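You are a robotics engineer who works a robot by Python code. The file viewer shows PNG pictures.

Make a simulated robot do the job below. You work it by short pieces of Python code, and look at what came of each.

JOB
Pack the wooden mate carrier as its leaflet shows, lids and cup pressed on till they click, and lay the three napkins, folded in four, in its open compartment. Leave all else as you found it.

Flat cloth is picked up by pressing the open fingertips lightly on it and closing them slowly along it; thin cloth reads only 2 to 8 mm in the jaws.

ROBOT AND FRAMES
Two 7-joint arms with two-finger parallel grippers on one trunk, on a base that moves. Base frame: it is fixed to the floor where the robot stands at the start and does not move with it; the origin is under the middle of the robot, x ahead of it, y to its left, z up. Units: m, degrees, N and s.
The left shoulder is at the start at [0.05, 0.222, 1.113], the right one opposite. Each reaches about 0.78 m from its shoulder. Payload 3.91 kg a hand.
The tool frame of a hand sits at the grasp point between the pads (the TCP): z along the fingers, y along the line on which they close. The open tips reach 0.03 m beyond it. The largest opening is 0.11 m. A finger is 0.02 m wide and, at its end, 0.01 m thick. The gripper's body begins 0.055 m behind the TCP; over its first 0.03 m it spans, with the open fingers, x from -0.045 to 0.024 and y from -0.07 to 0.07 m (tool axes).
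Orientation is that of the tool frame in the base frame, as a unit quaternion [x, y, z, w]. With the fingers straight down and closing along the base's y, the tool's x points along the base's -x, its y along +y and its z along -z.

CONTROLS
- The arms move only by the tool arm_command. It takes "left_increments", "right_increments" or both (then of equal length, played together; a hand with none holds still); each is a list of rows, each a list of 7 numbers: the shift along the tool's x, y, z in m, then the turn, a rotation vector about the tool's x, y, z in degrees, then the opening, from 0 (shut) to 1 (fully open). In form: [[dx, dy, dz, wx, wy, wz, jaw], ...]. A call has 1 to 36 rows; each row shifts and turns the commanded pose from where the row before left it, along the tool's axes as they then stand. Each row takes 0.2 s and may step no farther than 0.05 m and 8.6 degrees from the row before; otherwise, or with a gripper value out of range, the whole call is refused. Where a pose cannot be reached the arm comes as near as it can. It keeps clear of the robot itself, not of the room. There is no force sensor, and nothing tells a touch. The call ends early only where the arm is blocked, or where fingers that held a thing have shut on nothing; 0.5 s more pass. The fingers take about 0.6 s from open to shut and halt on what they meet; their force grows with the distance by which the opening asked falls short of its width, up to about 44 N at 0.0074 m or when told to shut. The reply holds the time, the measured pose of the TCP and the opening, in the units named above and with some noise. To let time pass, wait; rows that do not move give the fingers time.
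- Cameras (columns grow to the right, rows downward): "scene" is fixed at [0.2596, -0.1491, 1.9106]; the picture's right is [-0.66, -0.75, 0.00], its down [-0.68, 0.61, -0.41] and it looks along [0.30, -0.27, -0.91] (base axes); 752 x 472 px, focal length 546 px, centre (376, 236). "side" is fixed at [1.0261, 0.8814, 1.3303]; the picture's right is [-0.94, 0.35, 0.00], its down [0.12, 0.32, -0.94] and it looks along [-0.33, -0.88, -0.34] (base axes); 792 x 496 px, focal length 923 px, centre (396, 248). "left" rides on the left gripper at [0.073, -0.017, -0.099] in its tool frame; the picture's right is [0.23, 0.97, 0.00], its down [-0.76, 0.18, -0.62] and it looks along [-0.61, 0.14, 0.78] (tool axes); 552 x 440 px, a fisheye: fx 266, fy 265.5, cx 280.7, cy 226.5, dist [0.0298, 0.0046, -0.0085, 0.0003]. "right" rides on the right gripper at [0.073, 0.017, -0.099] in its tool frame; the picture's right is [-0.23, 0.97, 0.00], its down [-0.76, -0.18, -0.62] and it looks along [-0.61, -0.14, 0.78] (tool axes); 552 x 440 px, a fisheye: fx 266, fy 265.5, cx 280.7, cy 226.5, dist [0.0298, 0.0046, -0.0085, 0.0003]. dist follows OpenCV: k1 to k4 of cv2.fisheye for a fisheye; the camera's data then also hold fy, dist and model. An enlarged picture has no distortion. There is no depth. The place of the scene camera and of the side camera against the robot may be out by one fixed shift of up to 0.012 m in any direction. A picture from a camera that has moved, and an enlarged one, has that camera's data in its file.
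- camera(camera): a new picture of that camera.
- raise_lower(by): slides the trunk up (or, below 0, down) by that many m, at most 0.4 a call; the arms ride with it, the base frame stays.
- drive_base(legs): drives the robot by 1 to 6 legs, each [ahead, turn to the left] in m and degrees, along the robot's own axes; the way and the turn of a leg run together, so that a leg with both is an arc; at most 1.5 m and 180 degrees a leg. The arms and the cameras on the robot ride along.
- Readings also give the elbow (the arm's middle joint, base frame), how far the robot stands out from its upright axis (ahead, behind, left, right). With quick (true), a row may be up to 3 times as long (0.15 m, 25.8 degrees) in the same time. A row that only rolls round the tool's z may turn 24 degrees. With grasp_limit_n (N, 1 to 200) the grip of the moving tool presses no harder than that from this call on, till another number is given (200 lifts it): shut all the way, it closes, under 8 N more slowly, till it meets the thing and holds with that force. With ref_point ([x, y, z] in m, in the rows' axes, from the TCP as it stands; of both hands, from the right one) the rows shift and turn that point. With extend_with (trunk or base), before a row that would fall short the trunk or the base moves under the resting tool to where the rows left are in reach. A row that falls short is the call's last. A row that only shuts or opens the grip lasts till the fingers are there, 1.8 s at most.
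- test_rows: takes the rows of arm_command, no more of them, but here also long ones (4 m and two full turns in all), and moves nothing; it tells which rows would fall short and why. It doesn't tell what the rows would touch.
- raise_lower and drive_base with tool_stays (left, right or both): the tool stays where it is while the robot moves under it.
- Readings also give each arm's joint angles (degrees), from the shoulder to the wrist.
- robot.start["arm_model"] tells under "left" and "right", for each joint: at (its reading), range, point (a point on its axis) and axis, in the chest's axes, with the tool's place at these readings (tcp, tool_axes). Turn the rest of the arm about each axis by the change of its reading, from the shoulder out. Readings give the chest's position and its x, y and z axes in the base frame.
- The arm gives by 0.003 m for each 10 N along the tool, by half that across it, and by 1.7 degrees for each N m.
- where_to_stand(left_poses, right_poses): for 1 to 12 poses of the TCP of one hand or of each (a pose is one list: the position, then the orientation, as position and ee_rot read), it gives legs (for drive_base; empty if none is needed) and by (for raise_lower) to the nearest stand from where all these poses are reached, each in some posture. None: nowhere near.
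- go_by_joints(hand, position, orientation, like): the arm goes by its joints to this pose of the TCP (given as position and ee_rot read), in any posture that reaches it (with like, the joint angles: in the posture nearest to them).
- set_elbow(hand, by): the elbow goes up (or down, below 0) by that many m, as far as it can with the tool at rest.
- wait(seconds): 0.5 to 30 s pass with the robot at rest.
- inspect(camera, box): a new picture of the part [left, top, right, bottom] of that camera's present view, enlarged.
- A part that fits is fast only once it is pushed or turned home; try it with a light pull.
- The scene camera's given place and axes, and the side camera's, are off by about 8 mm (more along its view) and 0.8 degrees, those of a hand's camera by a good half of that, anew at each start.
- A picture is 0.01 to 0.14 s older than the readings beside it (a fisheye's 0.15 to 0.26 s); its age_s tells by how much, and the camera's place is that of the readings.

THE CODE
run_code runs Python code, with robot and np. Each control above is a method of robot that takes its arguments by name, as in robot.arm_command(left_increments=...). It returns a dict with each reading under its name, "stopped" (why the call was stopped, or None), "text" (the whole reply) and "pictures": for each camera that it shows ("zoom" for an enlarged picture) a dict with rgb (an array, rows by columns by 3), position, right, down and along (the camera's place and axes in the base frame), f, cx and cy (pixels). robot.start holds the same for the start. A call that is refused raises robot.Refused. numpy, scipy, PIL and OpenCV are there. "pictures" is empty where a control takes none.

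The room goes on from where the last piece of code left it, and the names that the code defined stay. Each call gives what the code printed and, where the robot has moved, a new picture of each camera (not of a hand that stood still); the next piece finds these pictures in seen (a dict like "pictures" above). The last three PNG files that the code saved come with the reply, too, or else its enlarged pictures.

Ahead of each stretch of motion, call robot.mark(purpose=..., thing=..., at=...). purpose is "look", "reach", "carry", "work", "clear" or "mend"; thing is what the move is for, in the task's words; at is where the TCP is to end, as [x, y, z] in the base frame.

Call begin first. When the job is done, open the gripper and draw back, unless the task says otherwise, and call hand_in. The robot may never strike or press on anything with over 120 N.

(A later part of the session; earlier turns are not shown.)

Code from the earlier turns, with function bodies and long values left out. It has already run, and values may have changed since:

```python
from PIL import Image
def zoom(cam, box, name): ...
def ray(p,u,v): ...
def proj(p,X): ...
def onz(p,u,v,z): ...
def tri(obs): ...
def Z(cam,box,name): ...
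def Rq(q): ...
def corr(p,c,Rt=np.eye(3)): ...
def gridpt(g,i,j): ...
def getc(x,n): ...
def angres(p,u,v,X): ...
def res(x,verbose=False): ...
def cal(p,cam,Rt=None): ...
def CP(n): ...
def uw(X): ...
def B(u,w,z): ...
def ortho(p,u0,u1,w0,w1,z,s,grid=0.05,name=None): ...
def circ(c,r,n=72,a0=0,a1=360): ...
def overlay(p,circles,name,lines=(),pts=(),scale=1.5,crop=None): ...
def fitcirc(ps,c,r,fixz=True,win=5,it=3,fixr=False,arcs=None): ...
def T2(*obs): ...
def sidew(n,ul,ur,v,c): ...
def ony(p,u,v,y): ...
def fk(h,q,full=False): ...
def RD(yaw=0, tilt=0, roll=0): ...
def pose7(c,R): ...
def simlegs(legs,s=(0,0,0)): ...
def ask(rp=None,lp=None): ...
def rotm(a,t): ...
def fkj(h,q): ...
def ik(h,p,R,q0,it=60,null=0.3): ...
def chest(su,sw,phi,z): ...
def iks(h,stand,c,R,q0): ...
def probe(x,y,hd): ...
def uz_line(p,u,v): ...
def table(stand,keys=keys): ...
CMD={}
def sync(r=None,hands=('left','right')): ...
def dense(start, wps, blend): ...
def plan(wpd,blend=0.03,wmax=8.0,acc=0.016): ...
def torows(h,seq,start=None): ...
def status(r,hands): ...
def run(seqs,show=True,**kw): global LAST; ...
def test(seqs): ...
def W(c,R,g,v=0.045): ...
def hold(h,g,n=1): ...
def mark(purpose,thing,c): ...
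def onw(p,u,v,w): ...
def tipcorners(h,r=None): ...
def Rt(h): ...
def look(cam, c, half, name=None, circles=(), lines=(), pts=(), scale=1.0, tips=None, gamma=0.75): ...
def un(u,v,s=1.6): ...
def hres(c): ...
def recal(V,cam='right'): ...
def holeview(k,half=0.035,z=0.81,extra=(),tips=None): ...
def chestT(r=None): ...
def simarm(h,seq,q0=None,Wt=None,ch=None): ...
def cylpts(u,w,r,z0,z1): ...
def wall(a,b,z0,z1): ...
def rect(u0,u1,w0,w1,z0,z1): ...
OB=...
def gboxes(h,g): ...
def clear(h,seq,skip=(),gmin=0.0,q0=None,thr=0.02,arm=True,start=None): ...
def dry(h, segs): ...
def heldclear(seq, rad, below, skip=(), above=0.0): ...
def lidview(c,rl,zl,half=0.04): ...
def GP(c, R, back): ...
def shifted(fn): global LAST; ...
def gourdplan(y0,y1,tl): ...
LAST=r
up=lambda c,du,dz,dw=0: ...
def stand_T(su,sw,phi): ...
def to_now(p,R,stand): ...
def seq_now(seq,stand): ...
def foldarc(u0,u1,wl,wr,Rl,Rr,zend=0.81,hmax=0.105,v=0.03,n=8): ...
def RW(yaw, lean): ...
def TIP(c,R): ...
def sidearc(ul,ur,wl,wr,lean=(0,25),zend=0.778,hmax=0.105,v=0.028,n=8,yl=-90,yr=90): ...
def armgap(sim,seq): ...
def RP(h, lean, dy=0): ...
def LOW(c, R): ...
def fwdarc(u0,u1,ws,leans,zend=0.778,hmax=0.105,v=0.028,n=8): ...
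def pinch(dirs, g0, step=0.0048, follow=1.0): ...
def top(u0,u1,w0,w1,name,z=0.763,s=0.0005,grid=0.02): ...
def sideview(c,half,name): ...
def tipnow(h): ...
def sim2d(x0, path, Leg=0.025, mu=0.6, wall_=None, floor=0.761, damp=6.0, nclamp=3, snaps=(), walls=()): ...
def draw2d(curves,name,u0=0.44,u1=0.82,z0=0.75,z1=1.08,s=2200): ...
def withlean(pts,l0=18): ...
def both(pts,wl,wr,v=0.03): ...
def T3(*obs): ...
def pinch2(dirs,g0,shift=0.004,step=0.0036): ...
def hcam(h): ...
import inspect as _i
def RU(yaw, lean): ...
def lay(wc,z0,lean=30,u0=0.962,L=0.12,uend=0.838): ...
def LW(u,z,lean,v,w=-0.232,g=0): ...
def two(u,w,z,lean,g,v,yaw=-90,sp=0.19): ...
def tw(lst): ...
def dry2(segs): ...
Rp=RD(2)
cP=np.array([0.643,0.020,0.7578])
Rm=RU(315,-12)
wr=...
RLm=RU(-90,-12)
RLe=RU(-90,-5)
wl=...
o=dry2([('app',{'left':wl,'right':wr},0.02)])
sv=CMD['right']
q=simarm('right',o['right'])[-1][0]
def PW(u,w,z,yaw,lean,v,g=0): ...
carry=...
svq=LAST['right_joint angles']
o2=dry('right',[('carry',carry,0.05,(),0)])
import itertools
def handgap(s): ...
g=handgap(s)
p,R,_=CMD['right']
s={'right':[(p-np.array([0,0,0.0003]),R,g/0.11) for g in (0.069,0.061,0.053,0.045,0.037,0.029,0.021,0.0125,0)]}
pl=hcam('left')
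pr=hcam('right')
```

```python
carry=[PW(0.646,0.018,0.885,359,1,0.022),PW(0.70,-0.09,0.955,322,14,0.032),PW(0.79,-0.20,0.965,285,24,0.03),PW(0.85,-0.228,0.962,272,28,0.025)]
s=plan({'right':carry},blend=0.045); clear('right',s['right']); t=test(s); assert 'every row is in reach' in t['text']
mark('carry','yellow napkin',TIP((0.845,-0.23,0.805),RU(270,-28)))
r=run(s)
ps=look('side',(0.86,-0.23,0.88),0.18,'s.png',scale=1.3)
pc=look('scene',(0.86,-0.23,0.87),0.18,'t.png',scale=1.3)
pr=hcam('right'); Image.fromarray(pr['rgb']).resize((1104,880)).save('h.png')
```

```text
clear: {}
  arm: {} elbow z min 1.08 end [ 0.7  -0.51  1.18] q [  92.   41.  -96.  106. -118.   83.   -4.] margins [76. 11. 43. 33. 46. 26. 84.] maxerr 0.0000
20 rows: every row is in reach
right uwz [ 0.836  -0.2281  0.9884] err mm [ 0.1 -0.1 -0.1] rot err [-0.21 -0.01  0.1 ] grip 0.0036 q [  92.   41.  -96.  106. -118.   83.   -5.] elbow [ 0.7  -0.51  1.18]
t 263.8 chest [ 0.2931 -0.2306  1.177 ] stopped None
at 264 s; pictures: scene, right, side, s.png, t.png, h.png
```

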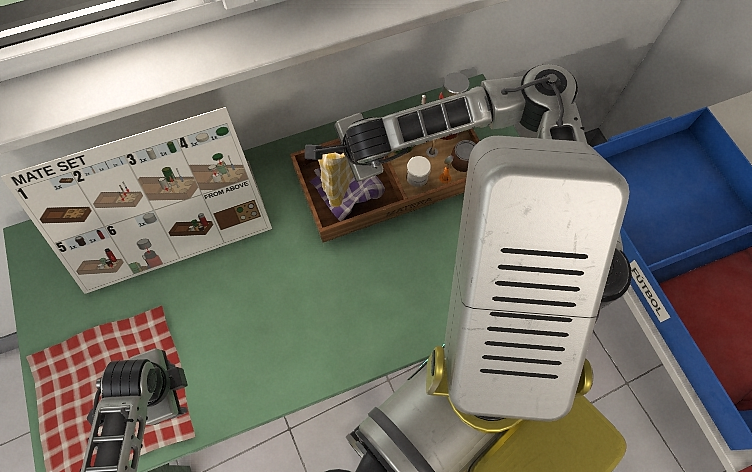

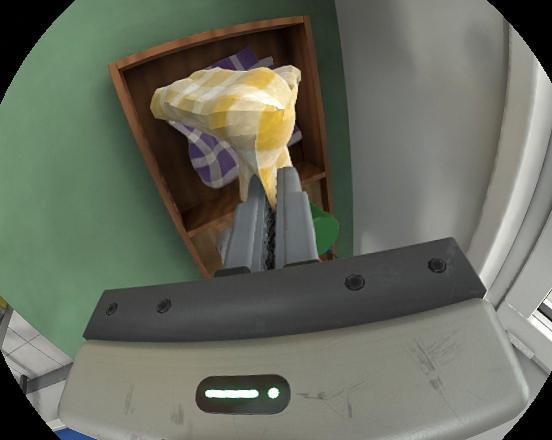

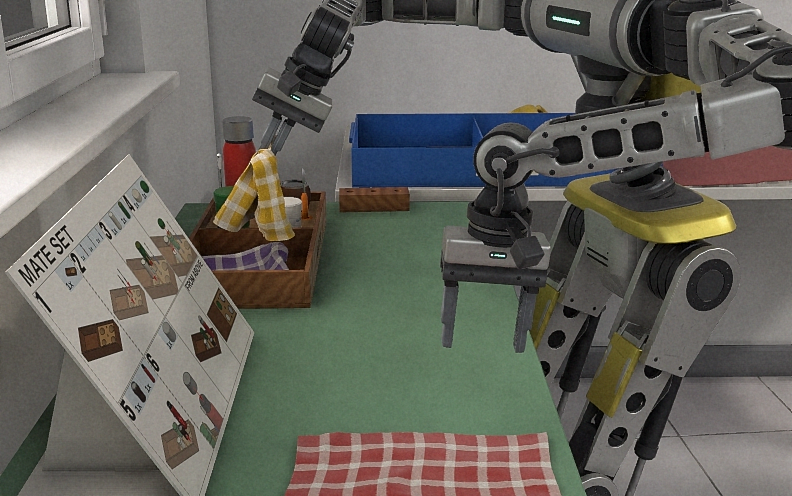

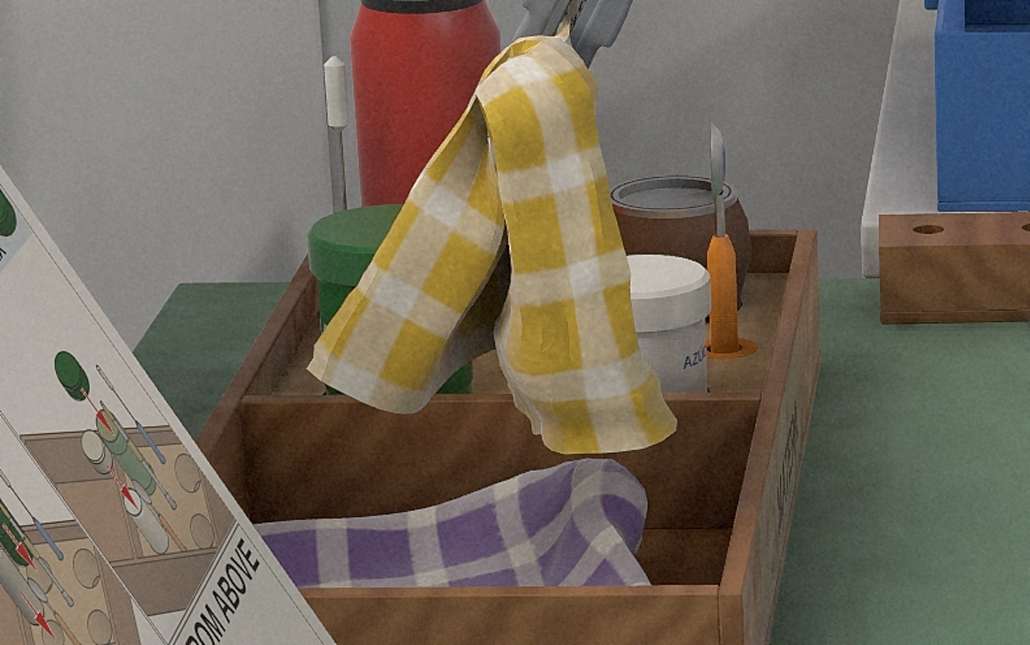

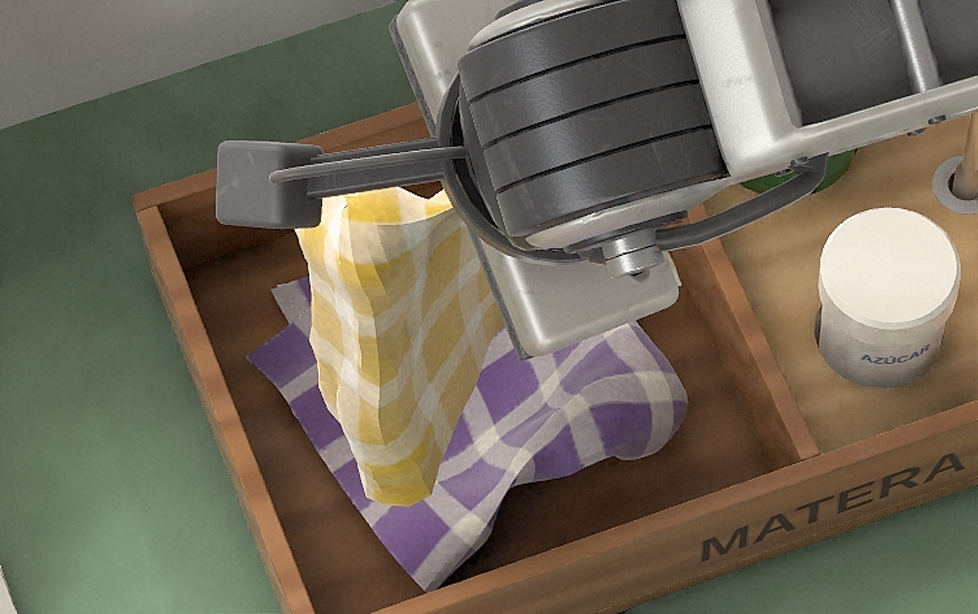

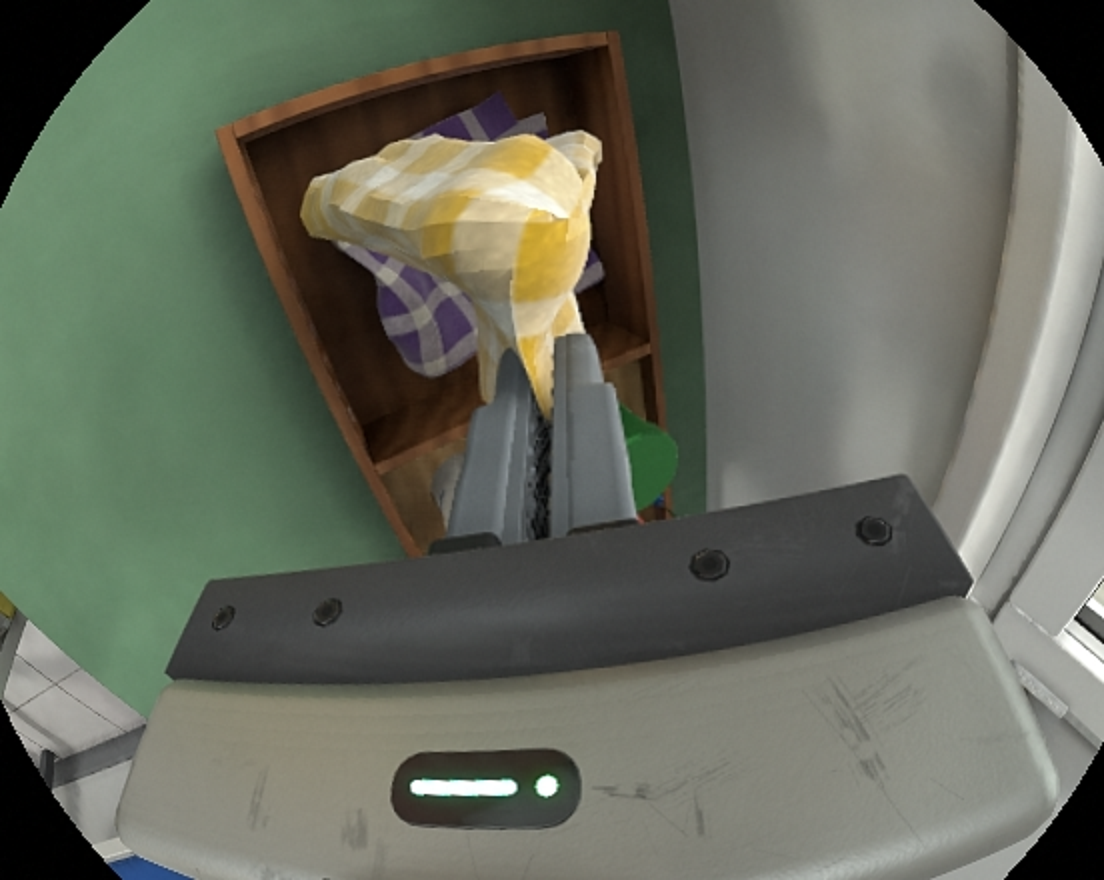

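```python
wy=-0.232
wp=[LW(0.95,0.96,38,0.03,wy),LW(1.025,0.948,49,0.025,wy),LW(1.03,0.897,50,0.02,wy),LW(0.968,0.877,50,0.02,wy),LW(0.912,0.85,44,0.018,wy),LW(0.885,0.832,39,0.015,wy)]
s=plan({'right':wp},blend=0.025); clear('right',s['right'],thr=0.03); t=test(s); assert 'every row is in reach' in t['text']
r=run(s)
pc=look('scene',(0.9,-0.23,0.81),0.16,'t.png',scale=1.3)
ps=look('side',(0.89,-0.23,0.83),0.15,'s.png',scale=1.3)
pr=hcam('right'); Image.fromarray(pr['rgb']).resize((1104,880)).save('h.png')
```

```text
clear: {}
  arm: {} elbow z min 1.11 end [ 0.7  -0.5   1.11] q [  75.   37. -104.   97. -147.   70.    8.] margins [ 79.  54.  43.  40.  11.  33. 162.] maxerr 0.0000
19 rows: every row is in reach
right uwz [ 0.8656 -0.2317  0.8552] err mm [-0.5  0.3 -0.1] rot err [-0.07  0.09  0.13] grip 0.0036 q [  75.   37. -103.   97. -147.   70.    8.] elbow [ 0.7  -0.5   1.11]
t 268.5 chest [ 0.2931 -0.2305  1.1761] stopped None
at 269 s; pictures: scene, right, side, t.png, s.png, h.png
```

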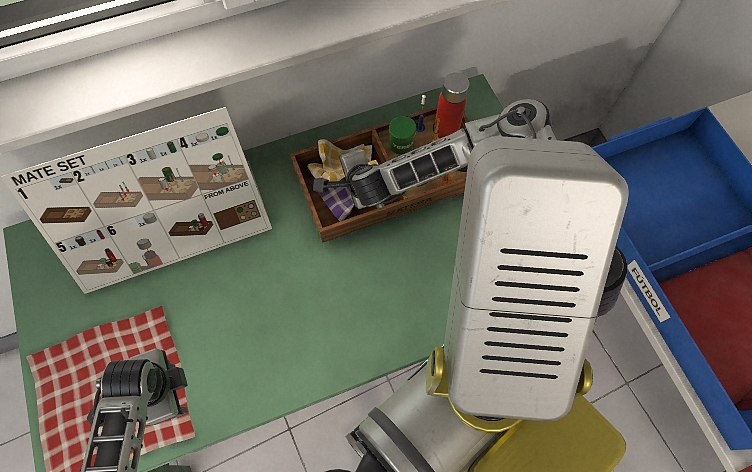

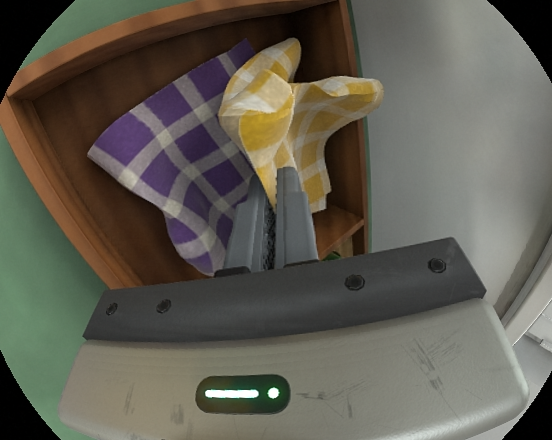

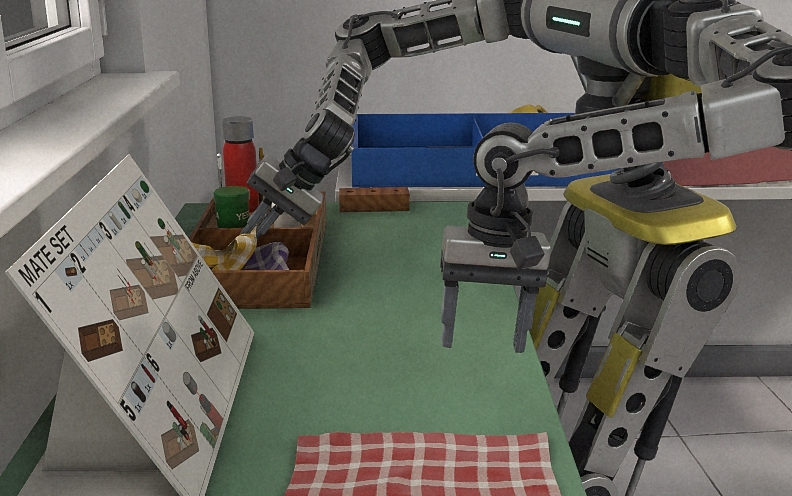

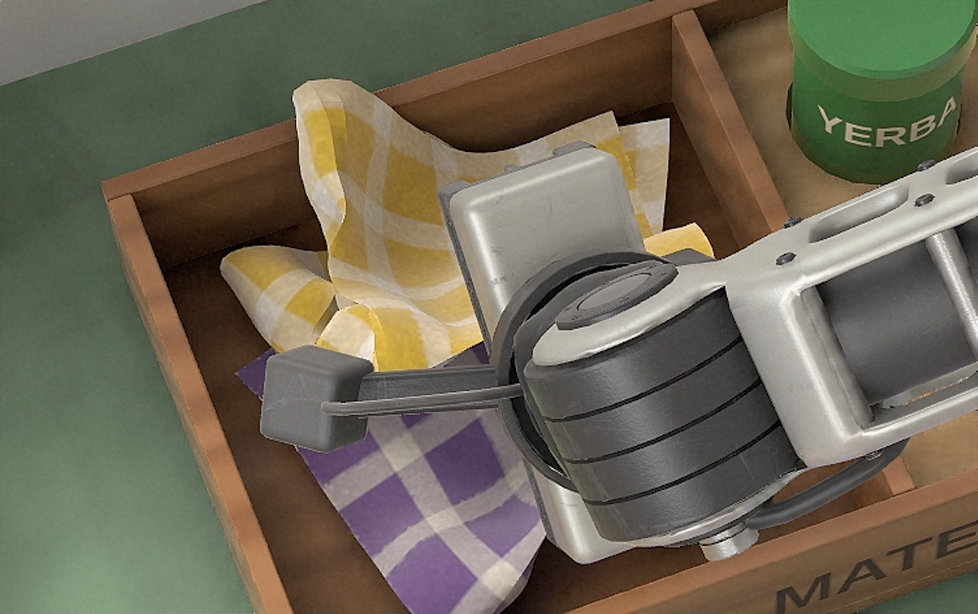

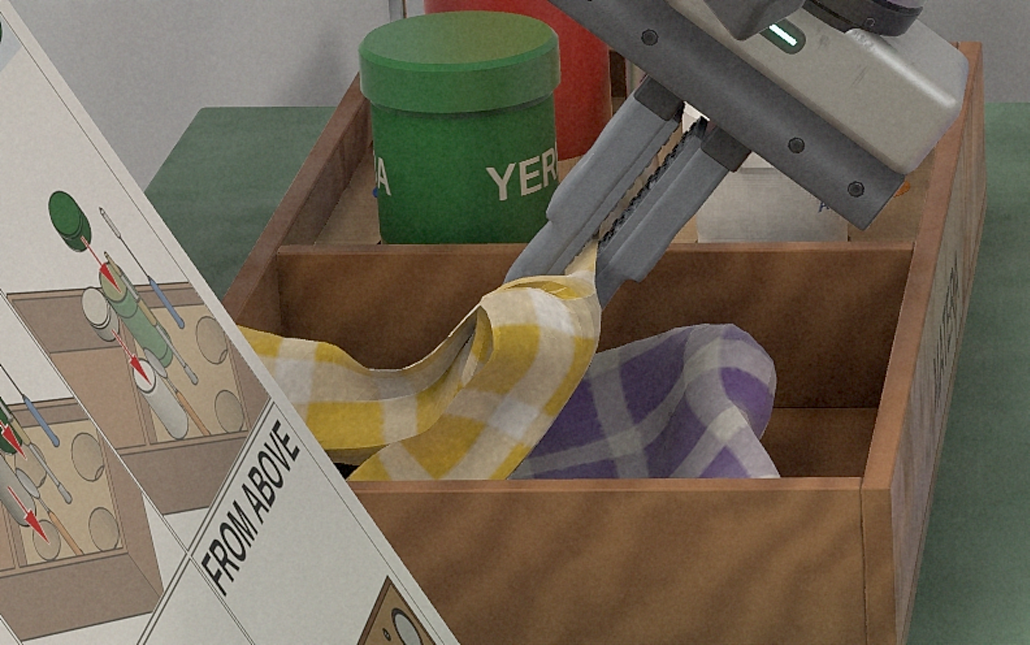

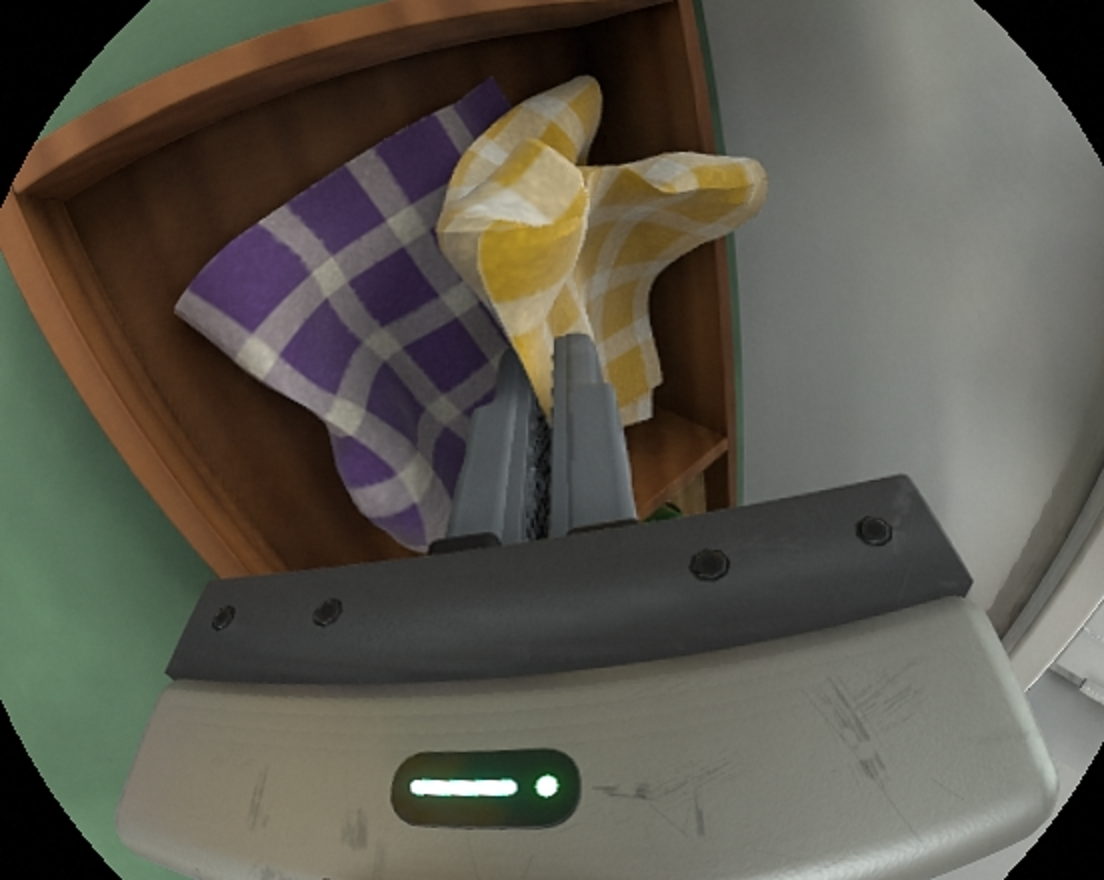

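```python
wp=[LW(0.855,0.818,35,0.015,wy),LW(0.836,0.801,31,0.012,wy)]
s=plan({'right':wp},blend=0.02); clear('right',s['right'],thr=0.03,gmin=0.02); t=test(s); assert 'every row is in reach' in t['text']
r=run(s)
pc=look('scene',(0.88,-0.23,0.81),0.16,'t.png',scale=1.3)
ps=look('side',(0.87,-0.23,0.82),0.15,'s.png',scale=1.3)
pr=hcam('right'); Image.fromarray(pr['rgb']).resize((1104,880)).save('h.png')
```

```text
clear: {'carrier': (0.0106, 'fin', 4)}
  arm: {} elbow z min 1.10 end [ 0.69 -0.5   1.1 ] q [  72.   38. -103.  100. -142.   72.    9.] margins [ 96.  60.  44.  44.  18.  43. 163.] maxerr 0.0000
5 rows: every row is in reach
right uwz [ 0.8203 -0.2315  0.8265] err mm [-0.2  0.5 -0.2] rot err [0.08 0.25 0.2 ] grip 0.0036 q [  72.   38. -102.  100. -142.   72.    8.] elbow [ 0.69 -0.5   1.09]
t 270.1 chest [ 0.2931 -0.2305  1.1761] stopped None
at 270 s; pictures: scene, right, side, t.png, s.png, h.png
```

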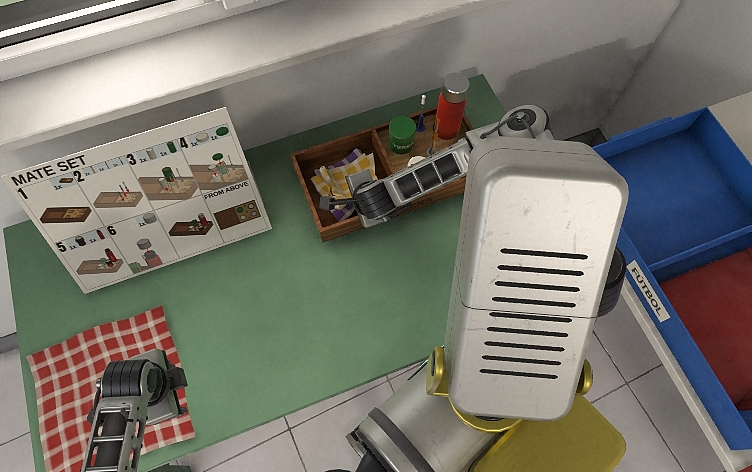

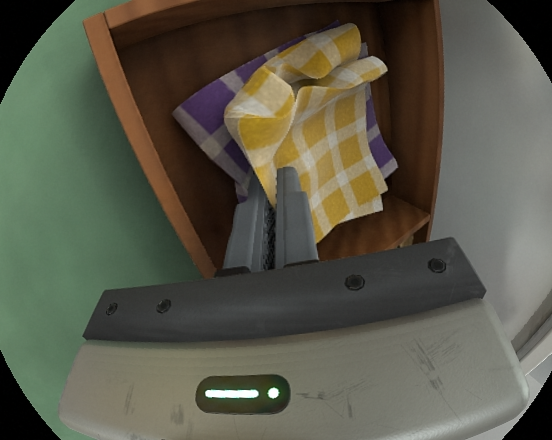

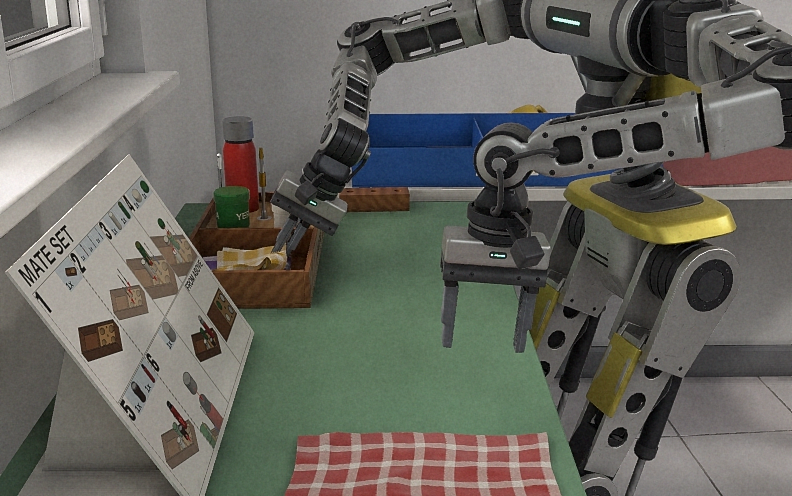

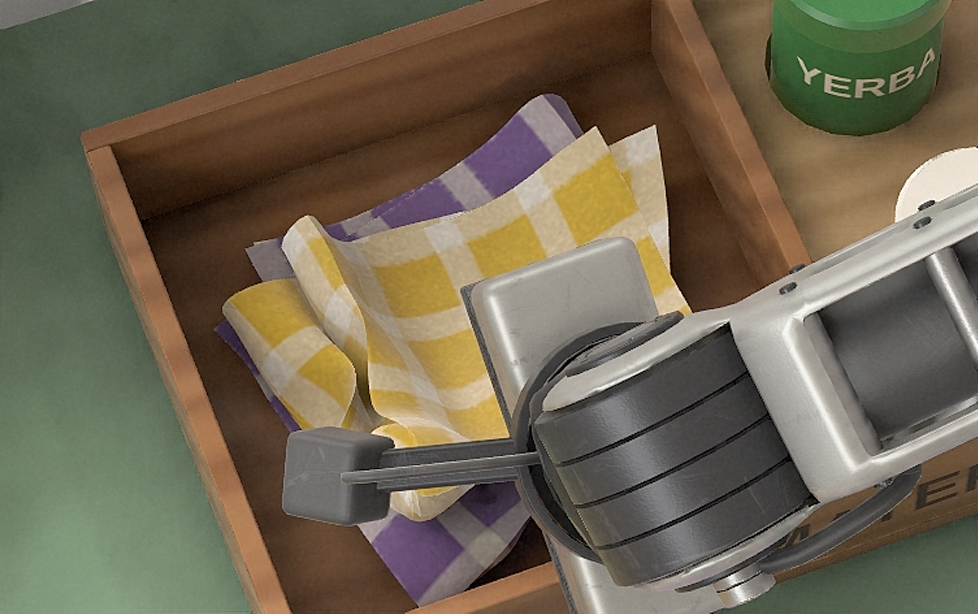

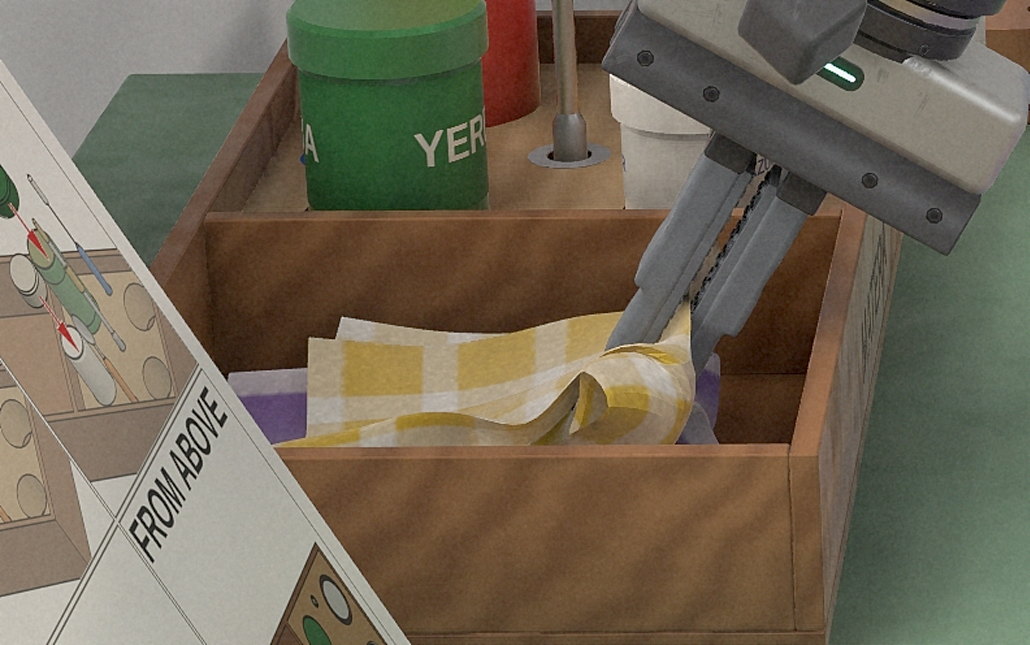

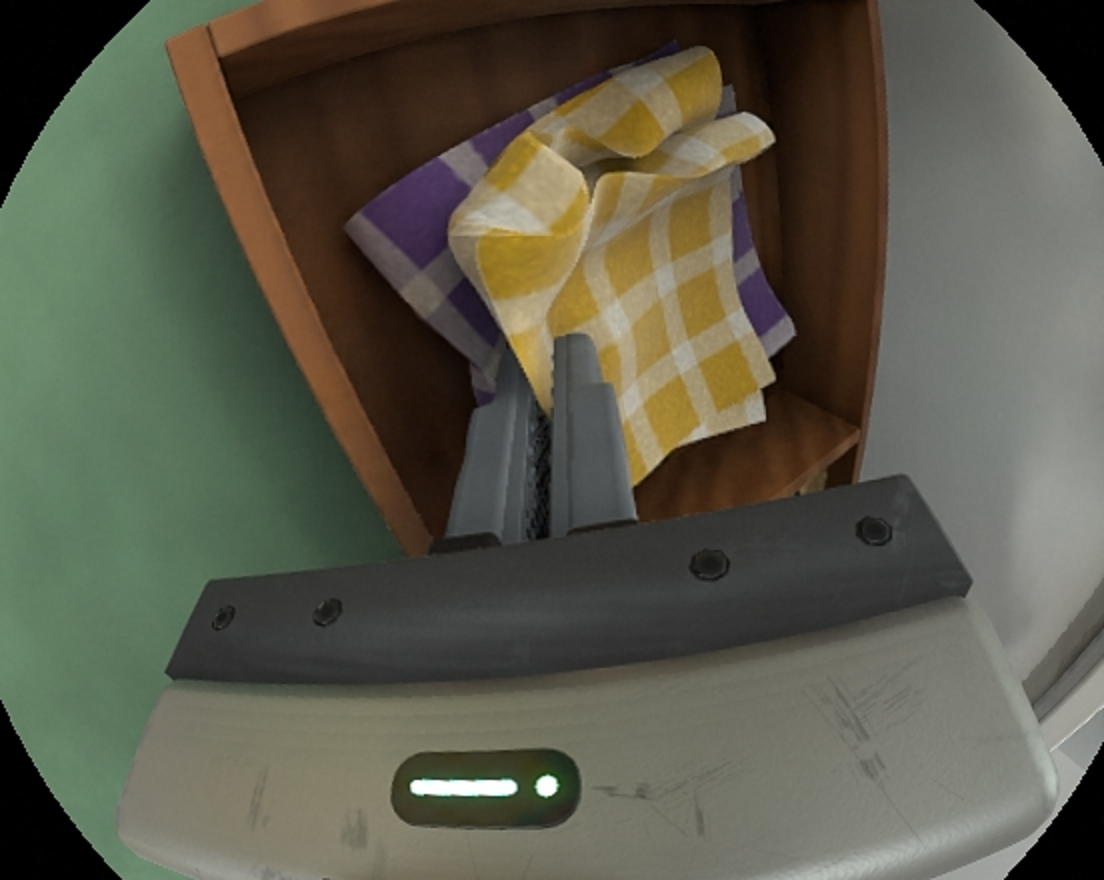

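```python
p,R,_=CMD['right']
Rn=RU(270,-15)
mark('clear','yellow napkin',TIP((0.66,-0.12,0.885),Rn))
r=run({'right':hold('right',0.02)},show=False)
s=plan({'right':[(p-R[:,2]*0.05+np.array([0,0,0.004]),R,0.02/0.11,0.018),W(TIP((0.76,-0.205,0.885),RU(270,-24)),RU(270,-24),0.035,0.035),W(TIP((0.66,-0.12,0.885),Rn),Rn,0.06,0.04)]},blend=0.03)
clear('right',s['right'],thr=0.03); t=test(s); assert 'every row is in reach' in t['text']
r=run(s)
top(0.76,1.0,-0.36,-0.10,'t.png',z=0.79,s=0.0003)
ps=look('side',(0.87,-0.23,0.82),0.15,'s.png',scale=1.3)
print(OB['bin'].min(0),OB['bin'].max(0))
print(r['text'])
```

```text
clear: {'carrier': (0.0108, 'fin', 0)}
  arm: {} elbow z min 1.10 end [ 0.7  -0.39  1.11] q [  76.   17.  -92.  111. -118.   95.   24.] margins [ 91.  40.  45.  29.  22.  20. 148.] maxerr 0.0000
10 rows: every row is in reach
right uwz [ 0.6516 -0.1194  0.9143] err mm [-0.6  0.6  0.3] rot err [ 0.02 -0.08  0.12] grip 0.0607 q [  77.   17.  -92.  111. -118.   95.   24.] elbow [ 0.7  -0.39  1.11]
t 273.4 chest [ 0.2931 -0.2305  1.1762] stopped None
[ 0.15  -1.     0.785] [ 0.725 -0.71   0.875]
time_s: 273.4
left_position: [0.5965, 0.0304, 0.8963]
left_ee_rot: [0.817, 0.575, 0.027, 0.035]
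left_grip_width: 0.0701
left_joint angles: [80.1, 73.9, -96.2, 110.3, 80.0, -71.5, -72.0]
left_elbow: [0.346, 0.188, 1.157]
right_position: [0.5744, -0.3301, 0.9143]
right_ee_rot: [0.809, 0.573, 0.076, 0.107]
right_grip_width: 0.0607
right_joint angles: [76.8, 16.7, -92.5, 111.0, -117.8, 95.0, 24.0]
right_elbow: [0.534, -0.602, 1.109]
right joints allow a turn about the tool's z of: [160.0, -200.0]
trunk travel left (down, up): [-0.419, 0.063]
robot x, y, heading: [0.1984, -0.314, 0.3]
stands out: [0.46, 0.29, 0.56, 0.34]
chest position: [0.1993, -0.3151, 1.1762]
chest axes: [[1.0, 0.0055, 0.0], [-0.0055, 1.0, 0.0], [0.0, 0.0, 1.0]]
at 273 s; pictures: scene, right, side, t.png, s.png
```

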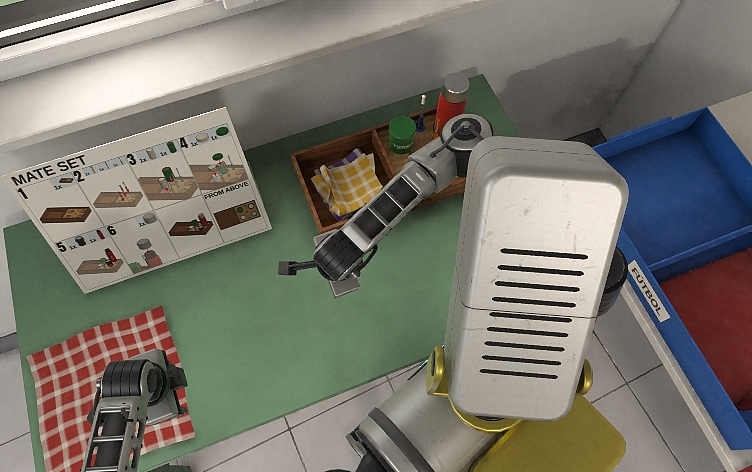

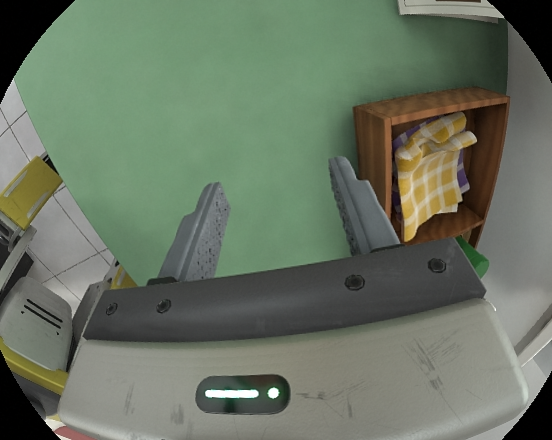

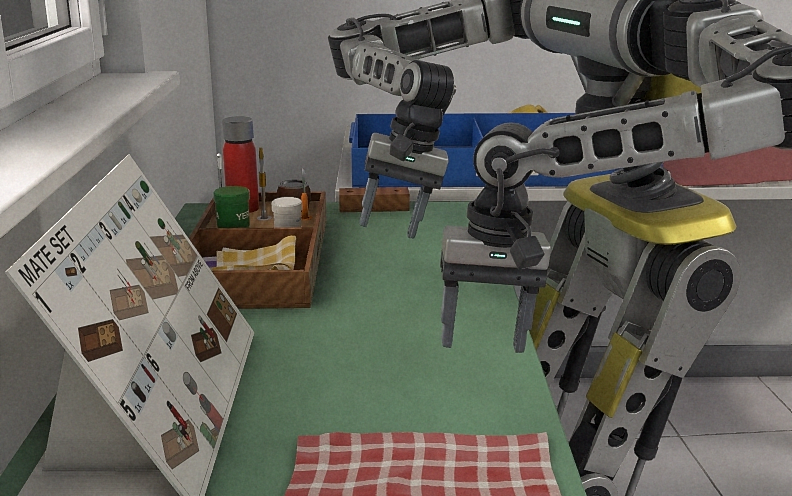

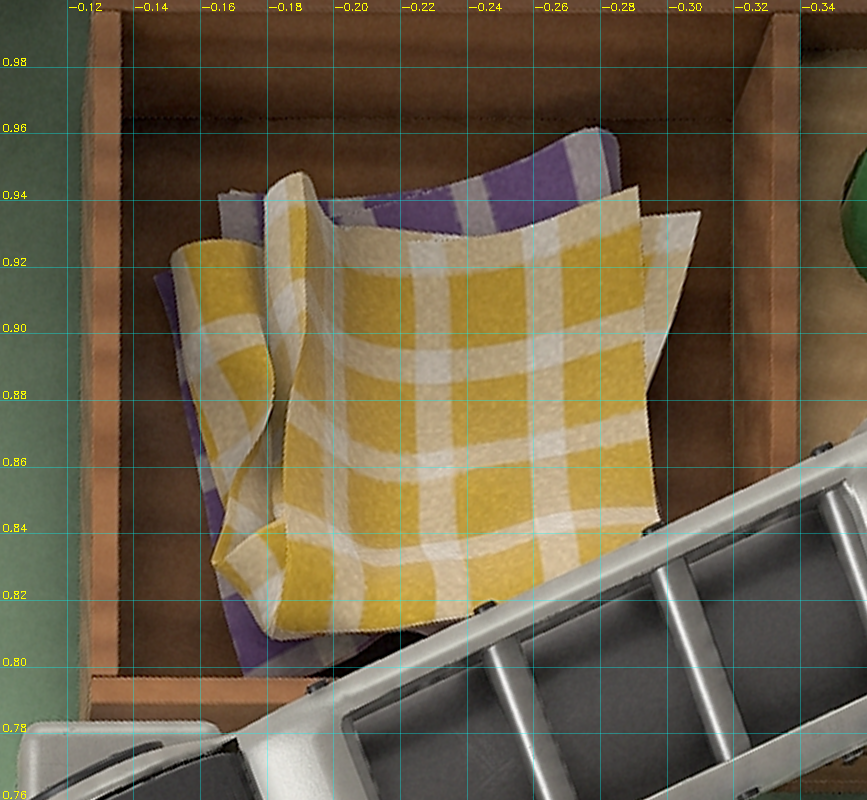

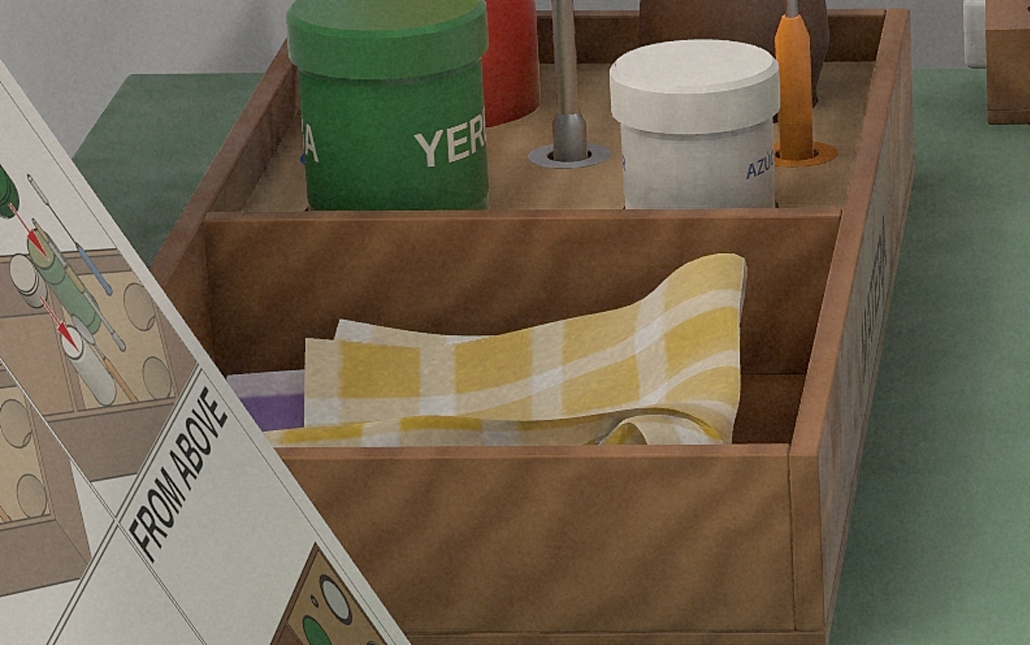

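```python
pl=hcam('left'); pr=hcam('right')
Image.fromarray(np.hstack([pl['rgb'],pr['rgb']])).resize((1656,660)).save('h.png')
z=robot.inspect(camera='side',box=[480,150,792,496])['pictures']['zoom']; Image.fromarray((255*(z['rgb']/255.)**0.6).astype(np.uint8)).resize((z['rgb'].shape[1]*2,z['rgb'].shape[0]*2)).save('s.png')
p=cal(robot.camera(camera='scene')['pictures']['scene'],'scene'); p['rgb']=(255*(p['rgb']/255.)**0.7).astype(np.uint8)
ortho(p,-0.6,1.2,-1.6,0.9,0.0,0.0025,0.1,'t.png')
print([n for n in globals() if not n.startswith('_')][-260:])
```

```text
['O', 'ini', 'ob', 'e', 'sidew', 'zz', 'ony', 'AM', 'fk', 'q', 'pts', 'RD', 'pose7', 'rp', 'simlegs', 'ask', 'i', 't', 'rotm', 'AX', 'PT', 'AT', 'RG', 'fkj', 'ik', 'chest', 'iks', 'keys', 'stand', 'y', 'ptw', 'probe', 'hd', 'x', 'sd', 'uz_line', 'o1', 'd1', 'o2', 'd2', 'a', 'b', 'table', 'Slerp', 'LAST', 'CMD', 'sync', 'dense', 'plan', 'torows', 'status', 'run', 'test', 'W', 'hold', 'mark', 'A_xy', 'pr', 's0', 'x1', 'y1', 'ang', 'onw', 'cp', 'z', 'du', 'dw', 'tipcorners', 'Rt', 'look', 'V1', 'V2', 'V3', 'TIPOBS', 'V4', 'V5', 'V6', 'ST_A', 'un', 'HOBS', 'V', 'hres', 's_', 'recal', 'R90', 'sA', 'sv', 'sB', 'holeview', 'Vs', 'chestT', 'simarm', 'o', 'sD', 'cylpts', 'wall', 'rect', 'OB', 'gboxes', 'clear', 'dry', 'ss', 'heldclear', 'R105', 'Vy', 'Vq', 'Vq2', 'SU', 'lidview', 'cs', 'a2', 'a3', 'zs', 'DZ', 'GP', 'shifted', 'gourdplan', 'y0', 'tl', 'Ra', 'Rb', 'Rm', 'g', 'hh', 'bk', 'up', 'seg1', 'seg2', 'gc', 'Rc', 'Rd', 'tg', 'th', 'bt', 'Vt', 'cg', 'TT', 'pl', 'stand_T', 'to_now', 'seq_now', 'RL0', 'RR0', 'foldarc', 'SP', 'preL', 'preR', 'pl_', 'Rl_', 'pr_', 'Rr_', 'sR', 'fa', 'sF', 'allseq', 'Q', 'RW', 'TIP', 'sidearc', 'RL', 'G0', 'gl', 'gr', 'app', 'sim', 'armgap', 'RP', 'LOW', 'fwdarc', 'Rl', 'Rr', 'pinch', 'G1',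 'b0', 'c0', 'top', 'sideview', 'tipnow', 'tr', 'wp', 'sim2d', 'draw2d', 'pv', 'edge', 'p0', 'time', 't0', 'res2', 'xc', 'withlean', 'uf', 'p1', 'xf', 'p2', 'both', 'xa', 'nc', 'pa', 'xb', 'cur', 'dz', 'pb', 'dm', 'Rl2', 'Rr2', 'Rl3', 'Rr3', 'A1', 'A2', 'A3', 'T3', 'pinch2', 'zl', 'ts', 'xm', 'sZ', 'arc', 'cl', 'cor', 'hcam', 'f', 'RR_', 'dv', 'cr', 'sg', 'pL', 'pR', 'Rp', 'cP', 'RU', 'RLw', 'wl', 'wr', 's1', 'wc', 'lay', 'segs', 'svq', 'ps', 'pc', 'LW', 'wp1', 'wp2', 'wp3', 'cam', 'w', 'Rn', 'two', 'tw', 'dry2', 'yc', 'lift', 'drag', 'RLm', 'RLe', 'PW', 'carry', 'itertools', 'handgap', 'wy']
at 273 s; pictures: h.png, s.png, t.png
```

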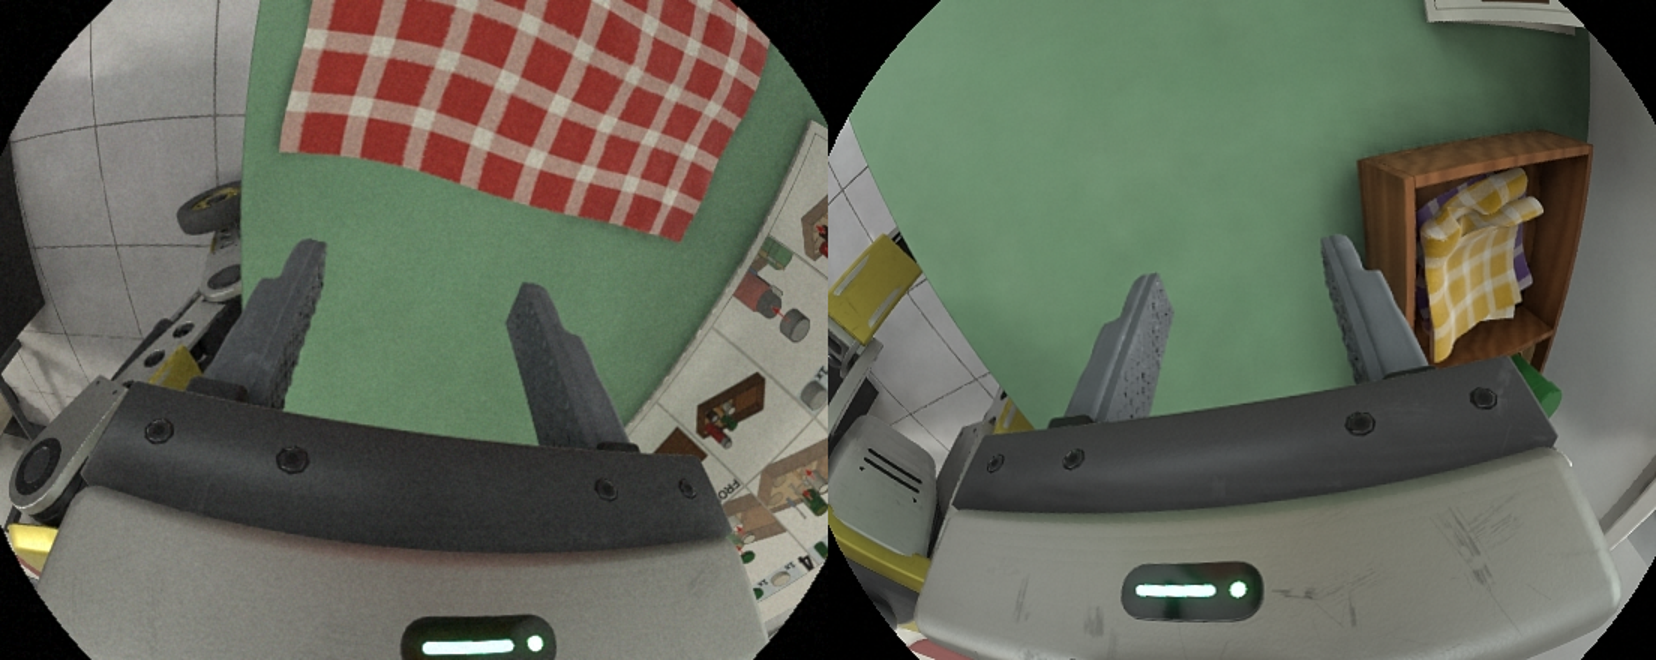

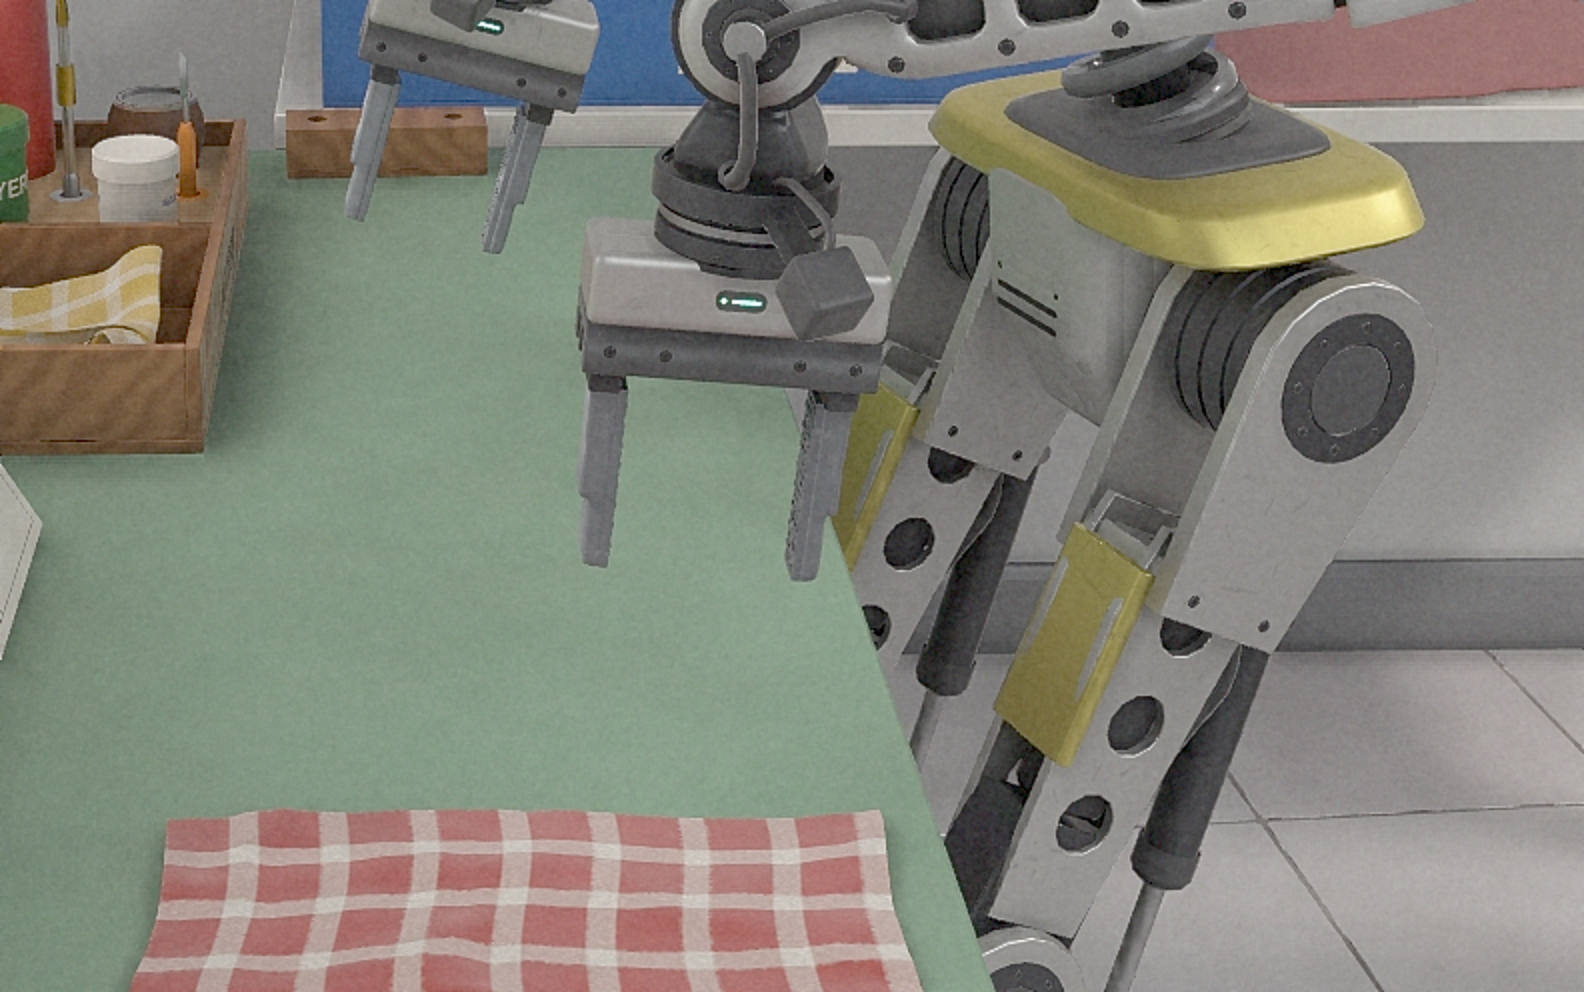

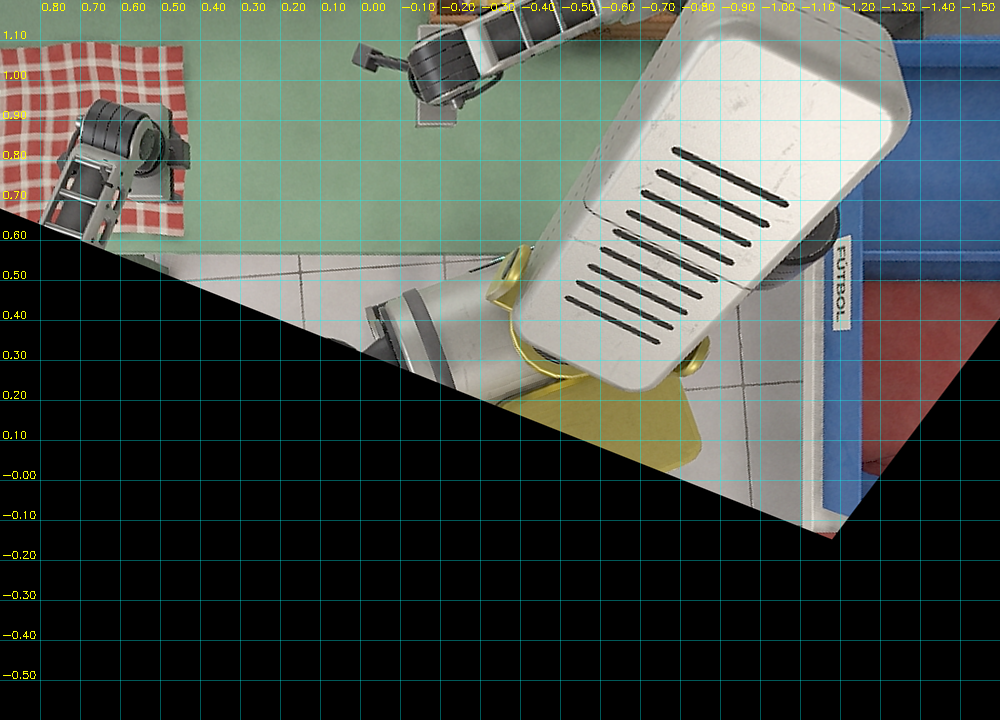

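```python
pl2=dict(pl); pl2['rgb']=(255*(pl['rgb']/255.)**0.7).astype(np.uint8)
ortho(pl2,-1.2,0.8,-1.0,1.4,0.0,0.003,0.2,'t.png')
legs=[[-0.13,0],[0,65],[0.235,0],[0.115,-65]]
tr=simlegs(legs,(0.293,-0.2305,19.8)); th=np.radians(tr[:,2])
print(tr[::20].round(3),'hip reach',(tr[:,0]+0.08*np.cos(th)+0.2*np.sin(th))[20:].max())
top(0.44,0.80,0.18,0.58,'r.png')
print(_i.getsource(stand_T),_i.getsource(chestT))
```

```text
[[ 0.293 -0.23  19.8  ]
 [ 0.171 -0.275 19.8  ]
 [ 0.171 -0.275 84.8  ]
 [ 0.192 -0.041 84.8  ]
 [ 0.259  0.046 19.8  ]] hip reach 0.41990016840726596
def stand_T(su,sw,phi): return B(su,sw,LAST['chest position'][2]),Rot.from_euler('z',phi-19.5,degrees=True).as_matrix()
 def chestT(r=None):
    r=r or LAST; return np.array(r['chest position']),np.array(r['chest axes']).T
at 273 s; pictures: t.png, r.png
```

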